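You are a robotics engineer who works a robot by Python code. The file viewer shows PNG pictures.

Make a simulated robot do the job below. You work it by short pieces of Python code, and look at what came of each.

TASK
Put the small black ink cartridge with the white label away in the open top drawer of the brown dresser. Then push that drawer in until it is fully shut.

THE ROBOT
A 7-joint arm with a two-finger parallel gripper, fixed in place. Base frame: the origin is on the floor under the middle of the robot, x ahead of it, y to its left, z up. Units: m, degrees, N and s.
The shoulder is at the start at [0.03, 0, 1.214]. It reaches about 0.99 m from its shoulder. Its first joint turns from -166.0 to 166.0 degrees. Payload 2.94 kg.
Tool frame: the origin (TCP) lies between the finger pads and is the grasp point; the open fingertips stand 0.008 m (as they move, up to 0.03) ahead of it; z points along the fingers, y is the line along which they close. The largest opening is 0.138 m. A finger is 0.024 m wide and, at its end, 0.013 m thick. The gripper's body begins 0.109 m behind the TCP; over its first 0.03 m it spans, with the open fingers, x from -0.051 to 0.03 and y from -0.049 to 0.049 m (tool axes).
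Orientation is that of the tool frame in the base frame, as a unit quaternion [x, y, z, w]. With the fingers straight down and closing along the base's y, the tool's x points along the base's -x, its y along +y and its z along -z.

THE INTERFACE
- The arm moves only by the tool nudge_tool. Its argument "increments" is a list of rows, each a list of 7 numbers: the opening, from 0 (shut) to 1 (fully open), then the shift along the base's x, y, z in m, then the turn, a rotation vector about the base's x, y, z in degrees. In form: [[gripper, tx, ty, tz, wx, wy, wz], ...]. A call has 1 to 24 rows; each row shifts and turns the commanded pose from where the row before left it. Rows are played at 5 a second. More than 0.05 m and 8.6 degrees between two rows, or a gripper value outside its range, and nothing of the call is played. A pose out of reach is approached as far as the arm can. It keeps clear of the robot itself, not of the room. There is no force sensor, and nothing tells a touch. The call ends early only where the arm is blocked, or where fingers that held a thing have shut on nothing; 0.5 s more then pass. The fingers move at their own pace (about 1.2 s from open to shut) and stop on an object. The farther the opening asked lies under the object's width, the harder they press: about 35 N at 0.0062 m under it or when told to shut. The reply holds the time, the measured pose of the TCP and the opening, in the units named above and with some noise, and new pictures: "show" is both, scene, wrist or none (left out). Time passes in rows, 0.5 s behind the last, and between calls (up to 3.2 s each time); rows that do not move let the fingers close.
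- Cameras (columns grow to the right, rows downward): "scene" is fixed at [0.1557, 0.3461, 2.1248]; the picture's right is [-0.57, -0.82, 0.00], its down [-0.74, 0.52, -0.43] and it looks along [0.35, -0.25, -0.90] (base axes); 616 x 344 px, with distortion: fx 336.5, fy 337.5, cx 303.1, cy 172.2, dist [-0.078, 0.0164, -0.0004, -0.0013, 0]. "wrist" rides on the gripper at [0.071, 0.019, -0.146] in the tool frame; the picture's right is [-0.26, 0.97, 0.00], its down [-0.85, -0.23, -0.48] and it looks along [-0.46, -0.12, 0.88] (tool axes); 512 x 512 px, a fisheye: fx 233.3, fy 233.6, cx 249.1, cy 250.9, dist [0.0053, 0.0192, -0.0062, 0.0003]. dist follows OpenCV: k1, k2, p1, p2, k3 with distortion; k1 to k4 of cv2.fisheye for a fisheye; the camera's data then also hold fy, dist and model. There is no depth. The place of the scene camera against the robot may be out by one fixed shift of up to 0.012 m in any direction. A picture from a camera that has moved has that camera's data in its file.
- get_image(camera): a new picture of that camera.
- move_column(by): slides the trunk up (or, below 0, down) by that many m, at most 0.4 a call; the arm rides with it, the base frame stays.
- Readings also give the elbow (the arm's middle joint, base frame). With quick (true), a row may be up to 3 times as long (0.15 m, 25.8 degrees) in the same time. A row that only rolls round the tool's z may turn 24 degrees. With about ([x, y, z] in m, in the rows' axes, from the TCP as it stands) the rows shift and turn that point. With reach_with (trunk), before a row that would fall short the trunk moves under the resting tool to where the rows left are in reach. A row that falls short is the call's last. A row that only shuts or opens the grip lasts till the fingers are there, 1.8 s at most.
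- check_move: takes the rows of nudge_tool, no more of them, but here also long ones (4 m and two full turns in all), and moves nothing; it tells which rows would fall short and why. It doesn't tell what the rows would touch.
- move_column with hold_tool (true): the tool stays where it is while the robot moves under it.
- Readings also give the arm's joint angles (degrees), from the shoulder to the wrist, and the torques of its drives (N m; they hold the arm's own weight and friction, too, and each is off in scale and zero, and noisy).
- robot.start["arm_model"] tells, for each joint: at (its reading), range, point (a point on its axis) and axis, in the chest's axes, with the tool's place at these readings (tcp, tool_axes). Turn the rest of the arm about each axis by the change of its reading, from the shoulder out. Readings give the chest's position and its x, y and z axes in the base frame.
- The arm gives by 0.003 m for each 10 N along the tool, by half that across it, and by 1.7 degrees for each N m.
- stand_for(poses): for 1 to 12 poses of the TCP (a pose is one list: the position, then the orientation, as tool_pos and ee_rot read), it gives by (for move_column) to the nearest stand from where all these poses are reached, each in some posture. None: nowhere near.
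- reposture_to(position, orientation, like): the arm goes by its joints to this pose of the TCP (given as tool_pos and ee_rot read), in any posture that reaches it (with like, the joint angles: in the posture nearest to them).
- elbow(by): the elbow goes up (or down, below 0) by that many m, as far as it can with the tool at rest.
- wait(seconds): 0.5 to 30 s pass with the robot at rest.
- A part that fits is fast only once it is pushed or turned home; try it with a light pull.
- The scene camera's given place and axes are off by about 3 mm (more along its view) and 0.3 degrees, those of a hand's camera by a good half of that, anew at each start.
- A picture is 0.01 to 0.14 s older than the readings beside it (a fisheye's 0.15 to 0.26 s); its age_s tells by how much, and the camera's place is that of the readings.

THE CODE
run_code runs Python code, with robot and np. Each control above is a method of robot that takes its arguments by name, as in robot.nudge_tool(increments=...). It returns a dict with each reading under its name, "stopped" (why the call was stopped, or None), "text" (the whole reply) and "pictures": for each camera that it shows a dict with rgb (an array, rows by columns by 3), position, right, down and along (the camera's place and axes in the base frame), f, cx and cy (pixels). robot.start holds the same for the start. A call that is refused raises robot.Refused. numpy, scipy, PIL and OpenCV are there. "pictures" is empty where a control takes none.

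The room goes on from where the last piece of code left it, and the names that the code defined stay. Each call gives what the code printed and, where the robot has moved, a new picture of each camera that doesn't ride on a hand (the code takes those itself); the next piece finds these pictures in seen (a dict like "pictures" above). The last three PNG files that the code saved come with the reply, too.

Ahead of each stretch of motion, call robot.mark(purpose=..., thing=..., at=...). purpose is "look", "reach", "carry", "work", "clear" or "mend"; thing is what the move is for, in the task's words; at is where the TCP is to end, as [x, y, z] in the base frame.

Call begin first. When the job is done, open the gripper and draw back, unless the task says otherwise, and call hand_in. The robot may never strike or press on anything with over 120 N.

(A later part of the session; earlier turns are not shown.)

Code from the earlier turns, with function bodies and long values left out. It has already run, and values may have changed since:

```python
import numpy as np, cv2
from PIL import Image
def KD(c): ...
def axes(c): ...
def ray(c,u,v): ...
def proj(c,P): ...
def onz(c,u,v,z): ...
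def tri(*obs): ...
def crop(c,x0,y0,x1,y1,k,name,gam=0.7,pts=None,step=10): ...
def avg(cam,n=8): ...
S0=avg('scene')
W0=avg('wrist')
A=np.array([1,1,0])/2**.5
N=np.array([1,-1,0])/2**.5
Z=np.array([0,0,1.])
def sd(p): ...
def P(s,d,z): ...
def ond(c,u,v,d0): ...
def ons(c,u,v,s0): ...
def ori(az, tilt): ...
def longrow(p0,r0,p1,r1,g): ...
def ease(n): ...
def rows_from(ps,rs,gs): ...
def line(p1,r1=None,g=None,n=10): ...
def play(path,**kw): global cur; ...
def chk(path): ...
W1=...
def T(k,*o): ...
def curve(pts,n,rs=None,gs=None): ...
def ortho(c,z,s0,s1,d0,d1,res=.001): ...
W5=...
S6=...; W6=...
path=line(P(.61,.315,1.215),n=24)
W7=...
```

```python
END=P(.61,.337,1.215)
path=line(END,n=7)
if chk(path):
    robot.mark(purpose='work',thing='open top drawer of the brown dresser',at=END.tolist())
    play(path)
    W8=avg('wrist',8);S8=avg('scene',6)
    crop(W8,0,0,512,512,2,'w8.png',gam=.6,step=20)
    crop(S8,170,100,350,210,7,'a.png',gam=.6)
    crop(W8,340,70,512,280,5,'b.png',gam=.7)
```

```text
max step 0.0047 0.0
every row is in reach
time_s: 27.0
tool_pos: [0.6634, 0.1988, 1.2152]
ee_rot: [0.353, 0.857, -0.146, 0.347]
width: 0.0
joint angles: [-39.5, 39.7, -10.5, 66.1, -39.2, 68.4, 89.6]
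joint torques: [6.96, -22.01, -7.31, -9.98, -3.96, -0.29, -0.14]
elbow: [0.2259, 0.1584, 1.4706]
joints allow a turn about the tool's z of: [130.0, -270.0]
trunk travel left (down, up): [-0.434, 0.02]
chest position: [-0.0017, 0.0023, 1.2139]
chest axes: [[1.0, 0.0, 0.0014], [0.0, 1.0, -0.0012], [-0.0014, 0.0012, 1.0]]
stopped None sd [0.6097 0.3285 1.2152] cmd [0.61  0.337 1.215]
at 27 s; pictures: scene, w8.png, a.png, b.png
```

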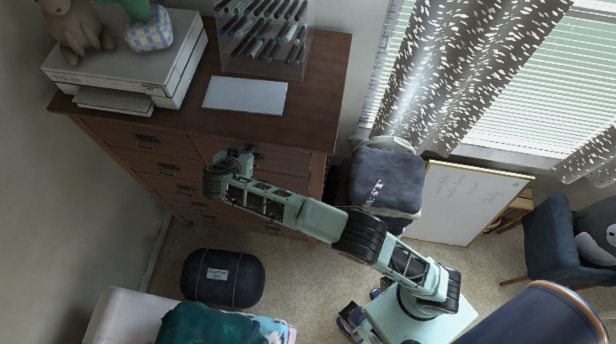

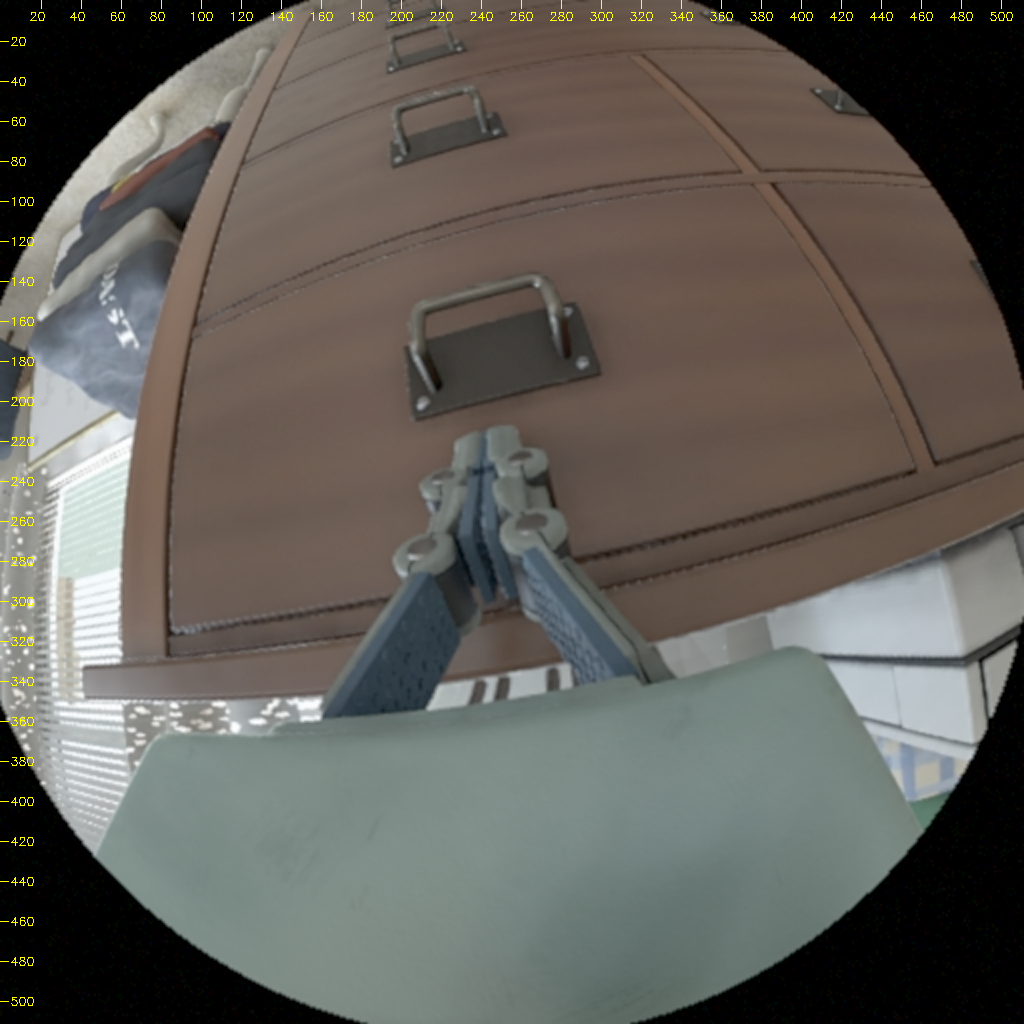

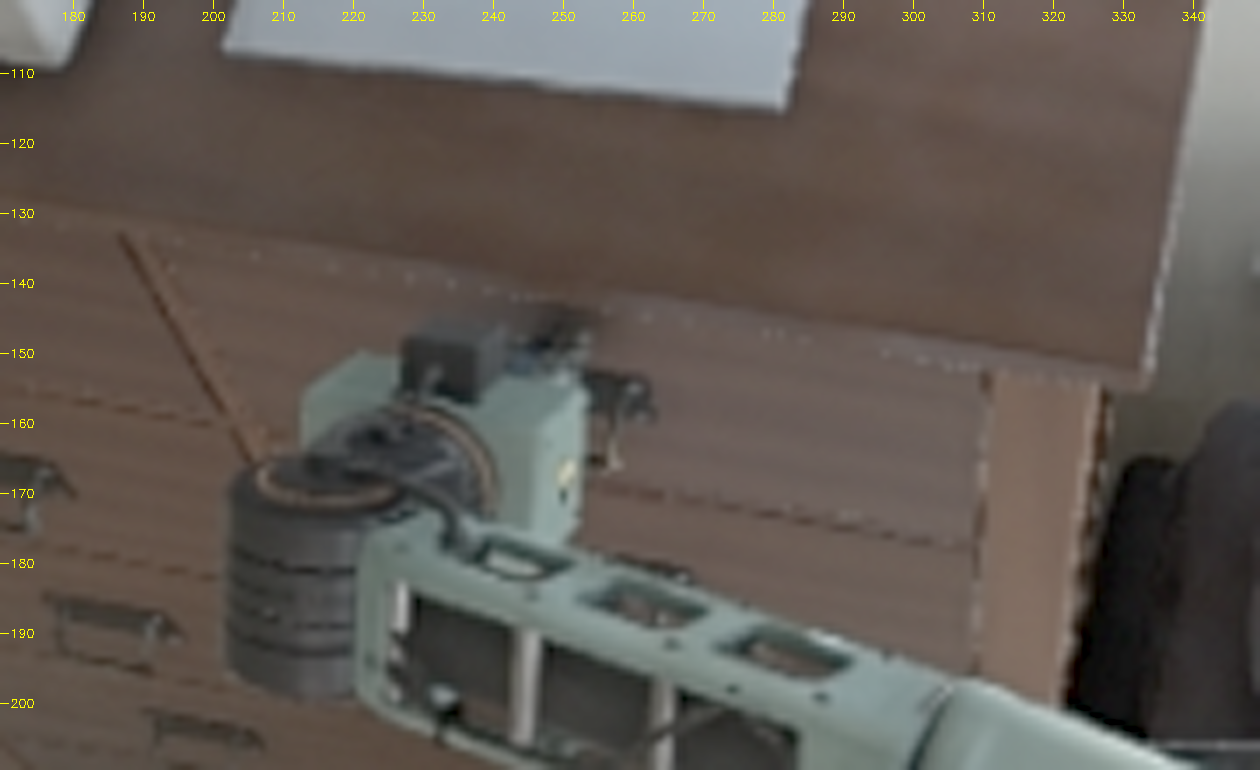

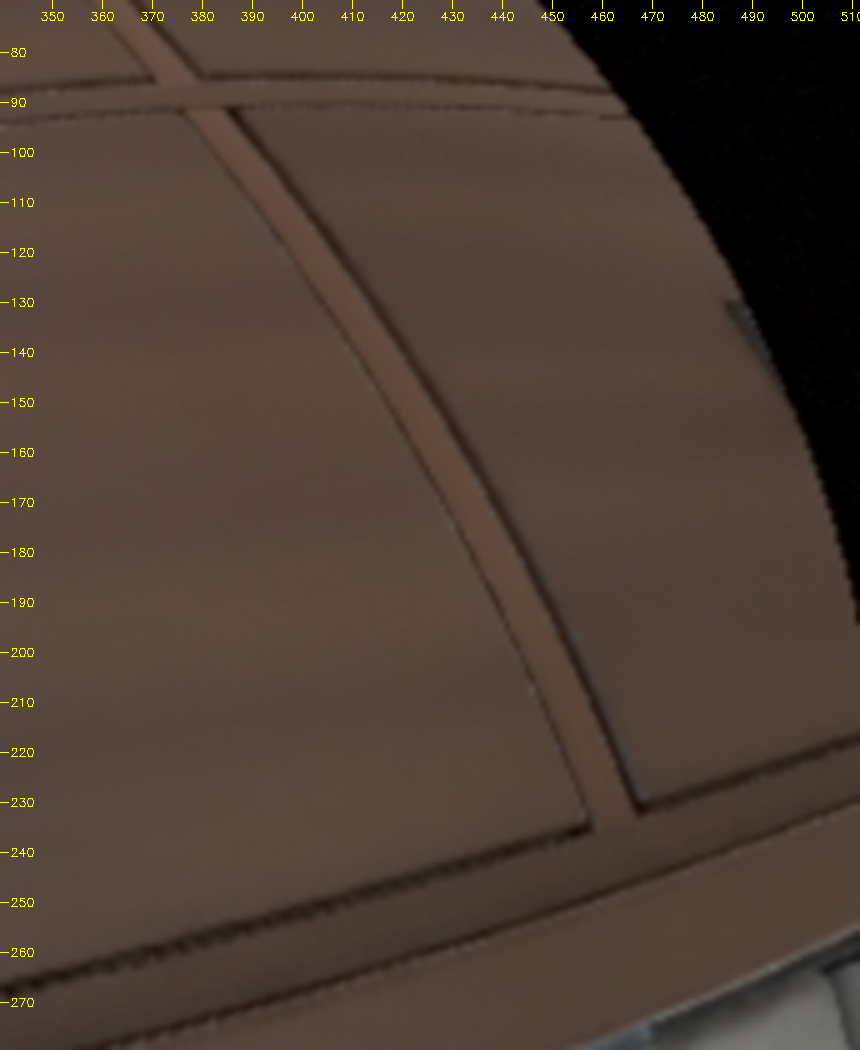

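```python
def rect(c,d0,s0,s1,z0,z1,res=.0005):
    zz,ss=np.meshgrid(np.arange(z1,z0,-res),np.arange(s1,s0,-res),indexing='ij')
    pts=ss[...,None]*A+d0*N+zz[...,None]*Z
    uv=proj(c,pts.reshape(-1,3)).reshape(*ss.shape,2).astype(np.float32)
    a=cv2.remap(c['rgb'],uv[...,0],uv[...,1],cv2.INTER_CUBIC)
    return (np.clip(a/130,0,1)**.9*255).astype(np.uint8)
Image.fromarray(rect(W8,.358,.35,1.0,.85,1.29)).save('a.png')
Image.fromarray(rect(W8,.358,.74,.88,.98,1.10,.00015)).save('b.png')
```

```text
at 27 s; pictures: a.png, b.png
```

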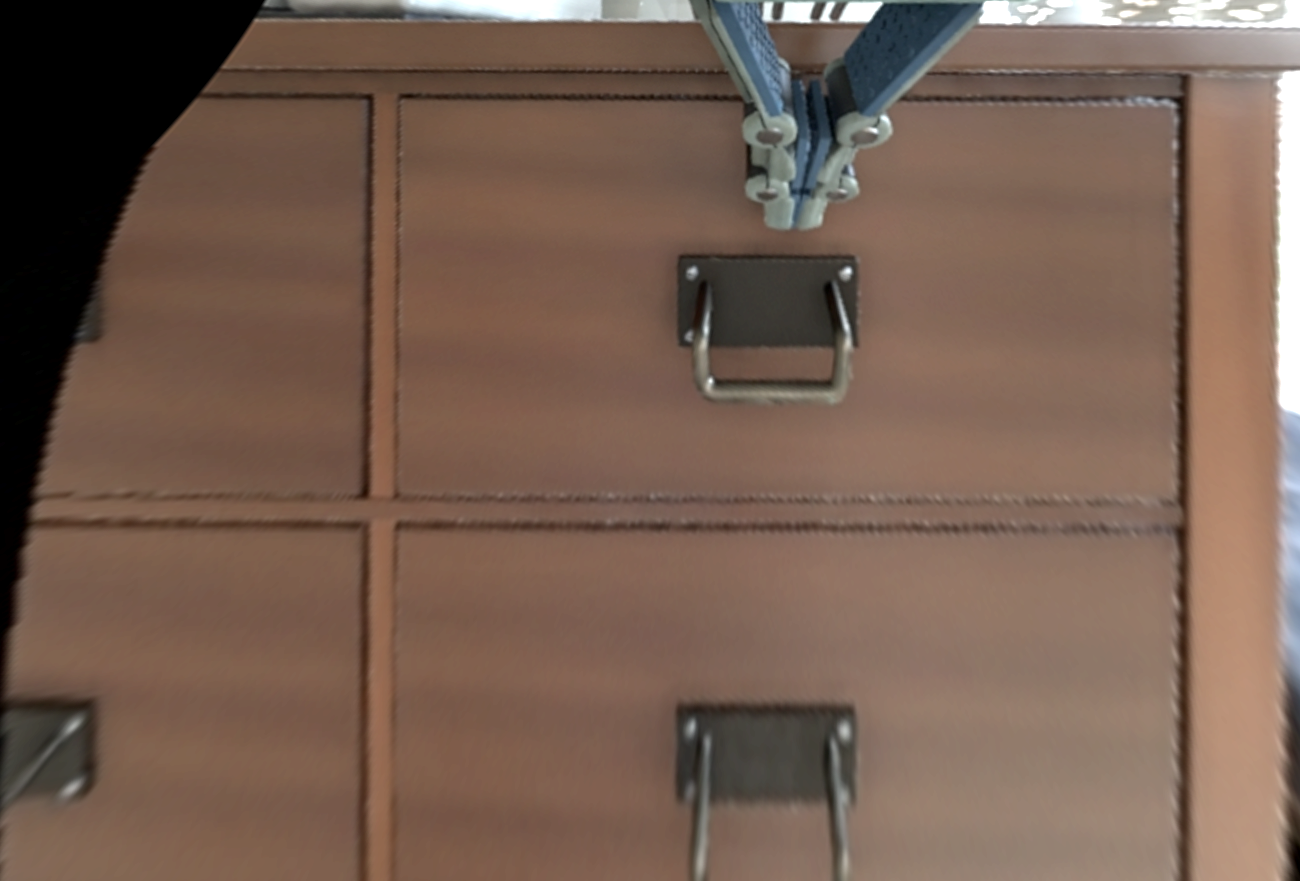

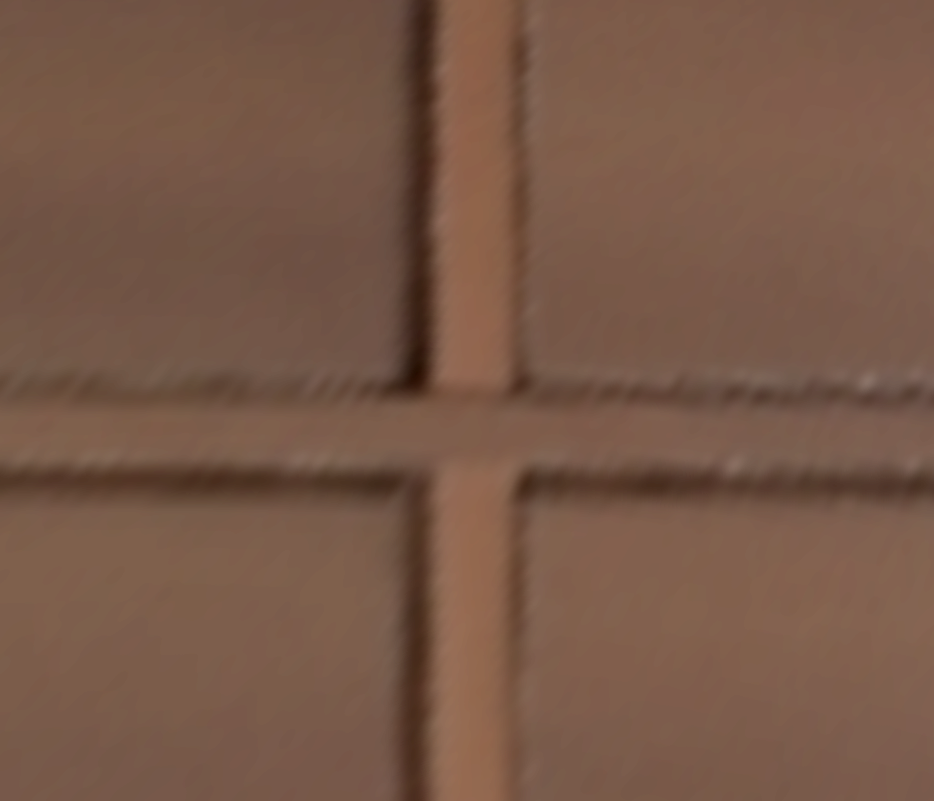

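```python
OUT=P(.61,.19,1.27)
path=line(OUT,n=10); path=(path[0],path[1],[0,0,.15,.3,.45,.6,.75,.9,1,1])
if chk(path):
    robot.mark(purpose='clear',thing='top drawer of the brown dresser',at=OUT.tolist())
    play(path)
    W9=avg('wrist',8);S9=avg('scene',6)
    Image.fromarray(rect(W9,.358,.35,1.25,.85,1.29,.0007)).save('a.png')
    Image.fromarray(np.vstack([S0['rgb'],S9['rgb']])).resize((1232,1376),Image.LANCZOS).save('b.png')
```

```text
max step 0.0232 0.0
every row is in reach
time_s: 29.3
tool_pos: [0.5645, 0.2966, 1.271]
ee_rot: [0.352, 0.854, -0.149, 0.353]
width: 0.1376
joint angles: [-52.8, 36.0, -9.5, 63.5, -39.9, 83.0, 95.6]
joint torques: [-0.36, -20.11, -1.74, -7.95, -1.3, 0.41, -0.01]
elbow: [0.1783, 0.1877, 1.4858]
joints allow a turn about the tool's z of: [80.0, -270.0]
trunk travel left (down, up): [-0.434, 0.02]
chest position: [-0.0002, 0.0008, 1.2135]
chest axes: [[1.0, 0.0, 0.0], [0.0, 1.0, -0.0001], [0.0, 0.0001, 1.0]]
stopped None sd [0.6089 0.1894 1.271 ] cmd [0.61 0.19 1.27]
at 29 s; pictures: scene, a.png, b.png
```

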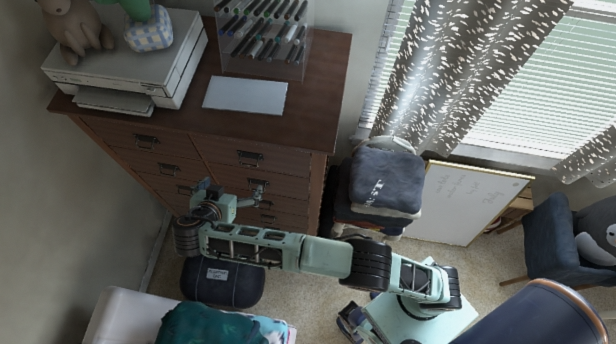

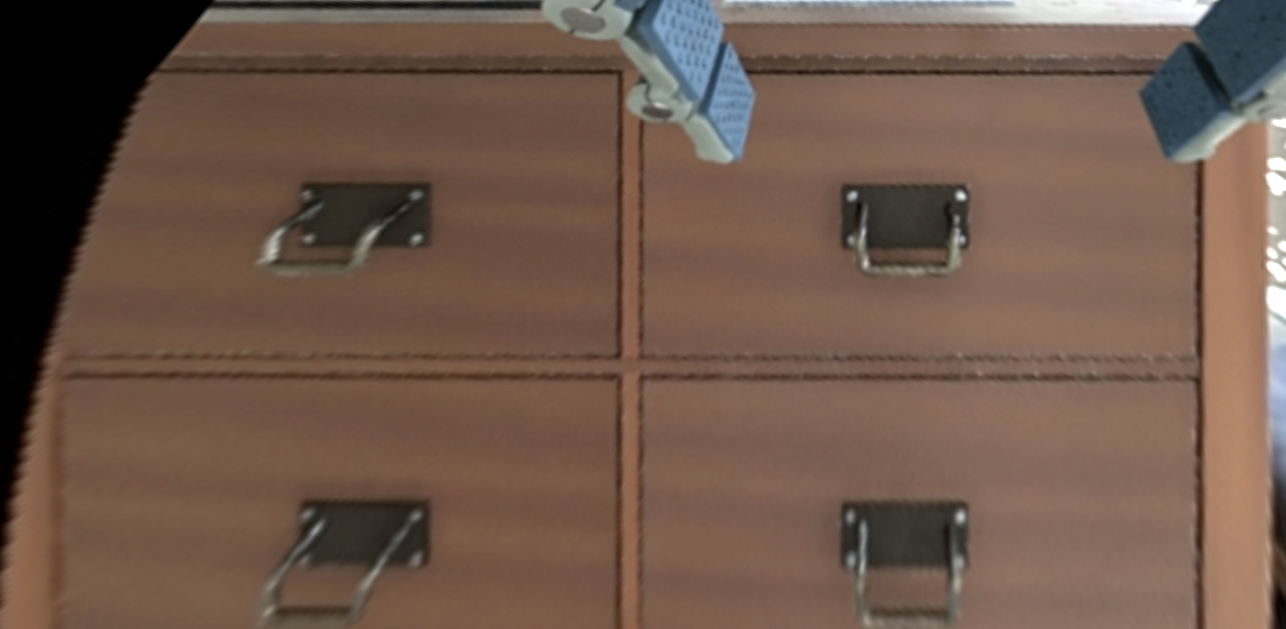

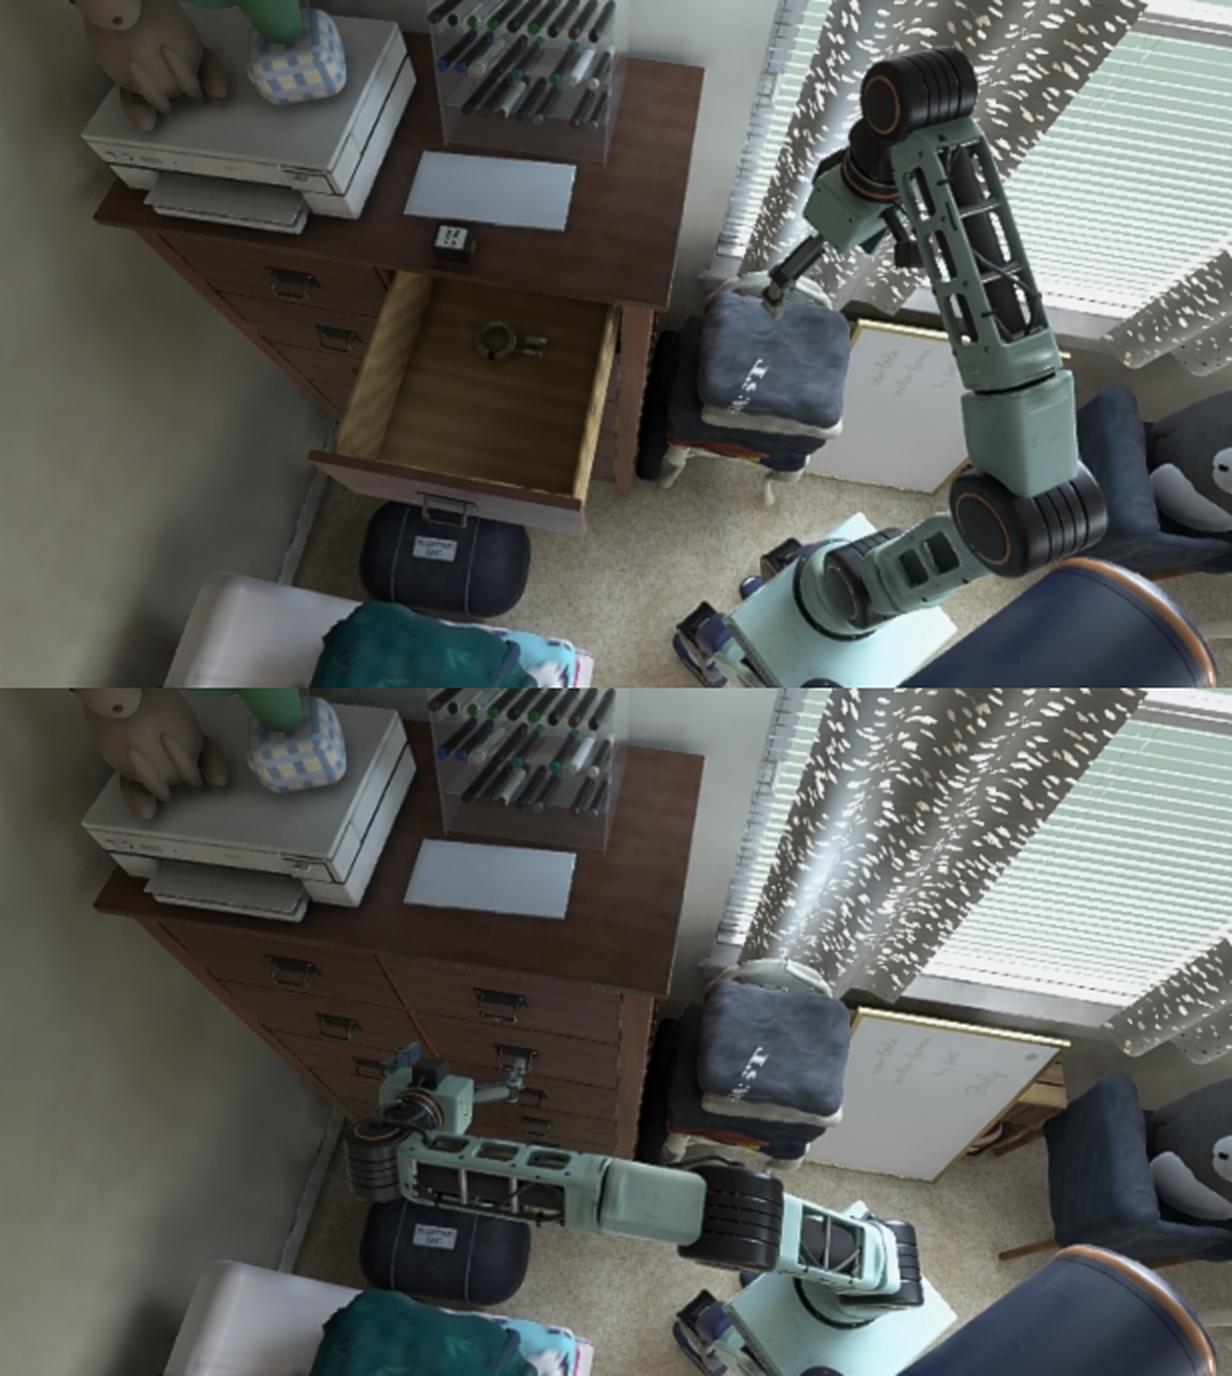

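Request:
hand_in()

```text
Handed in.
```

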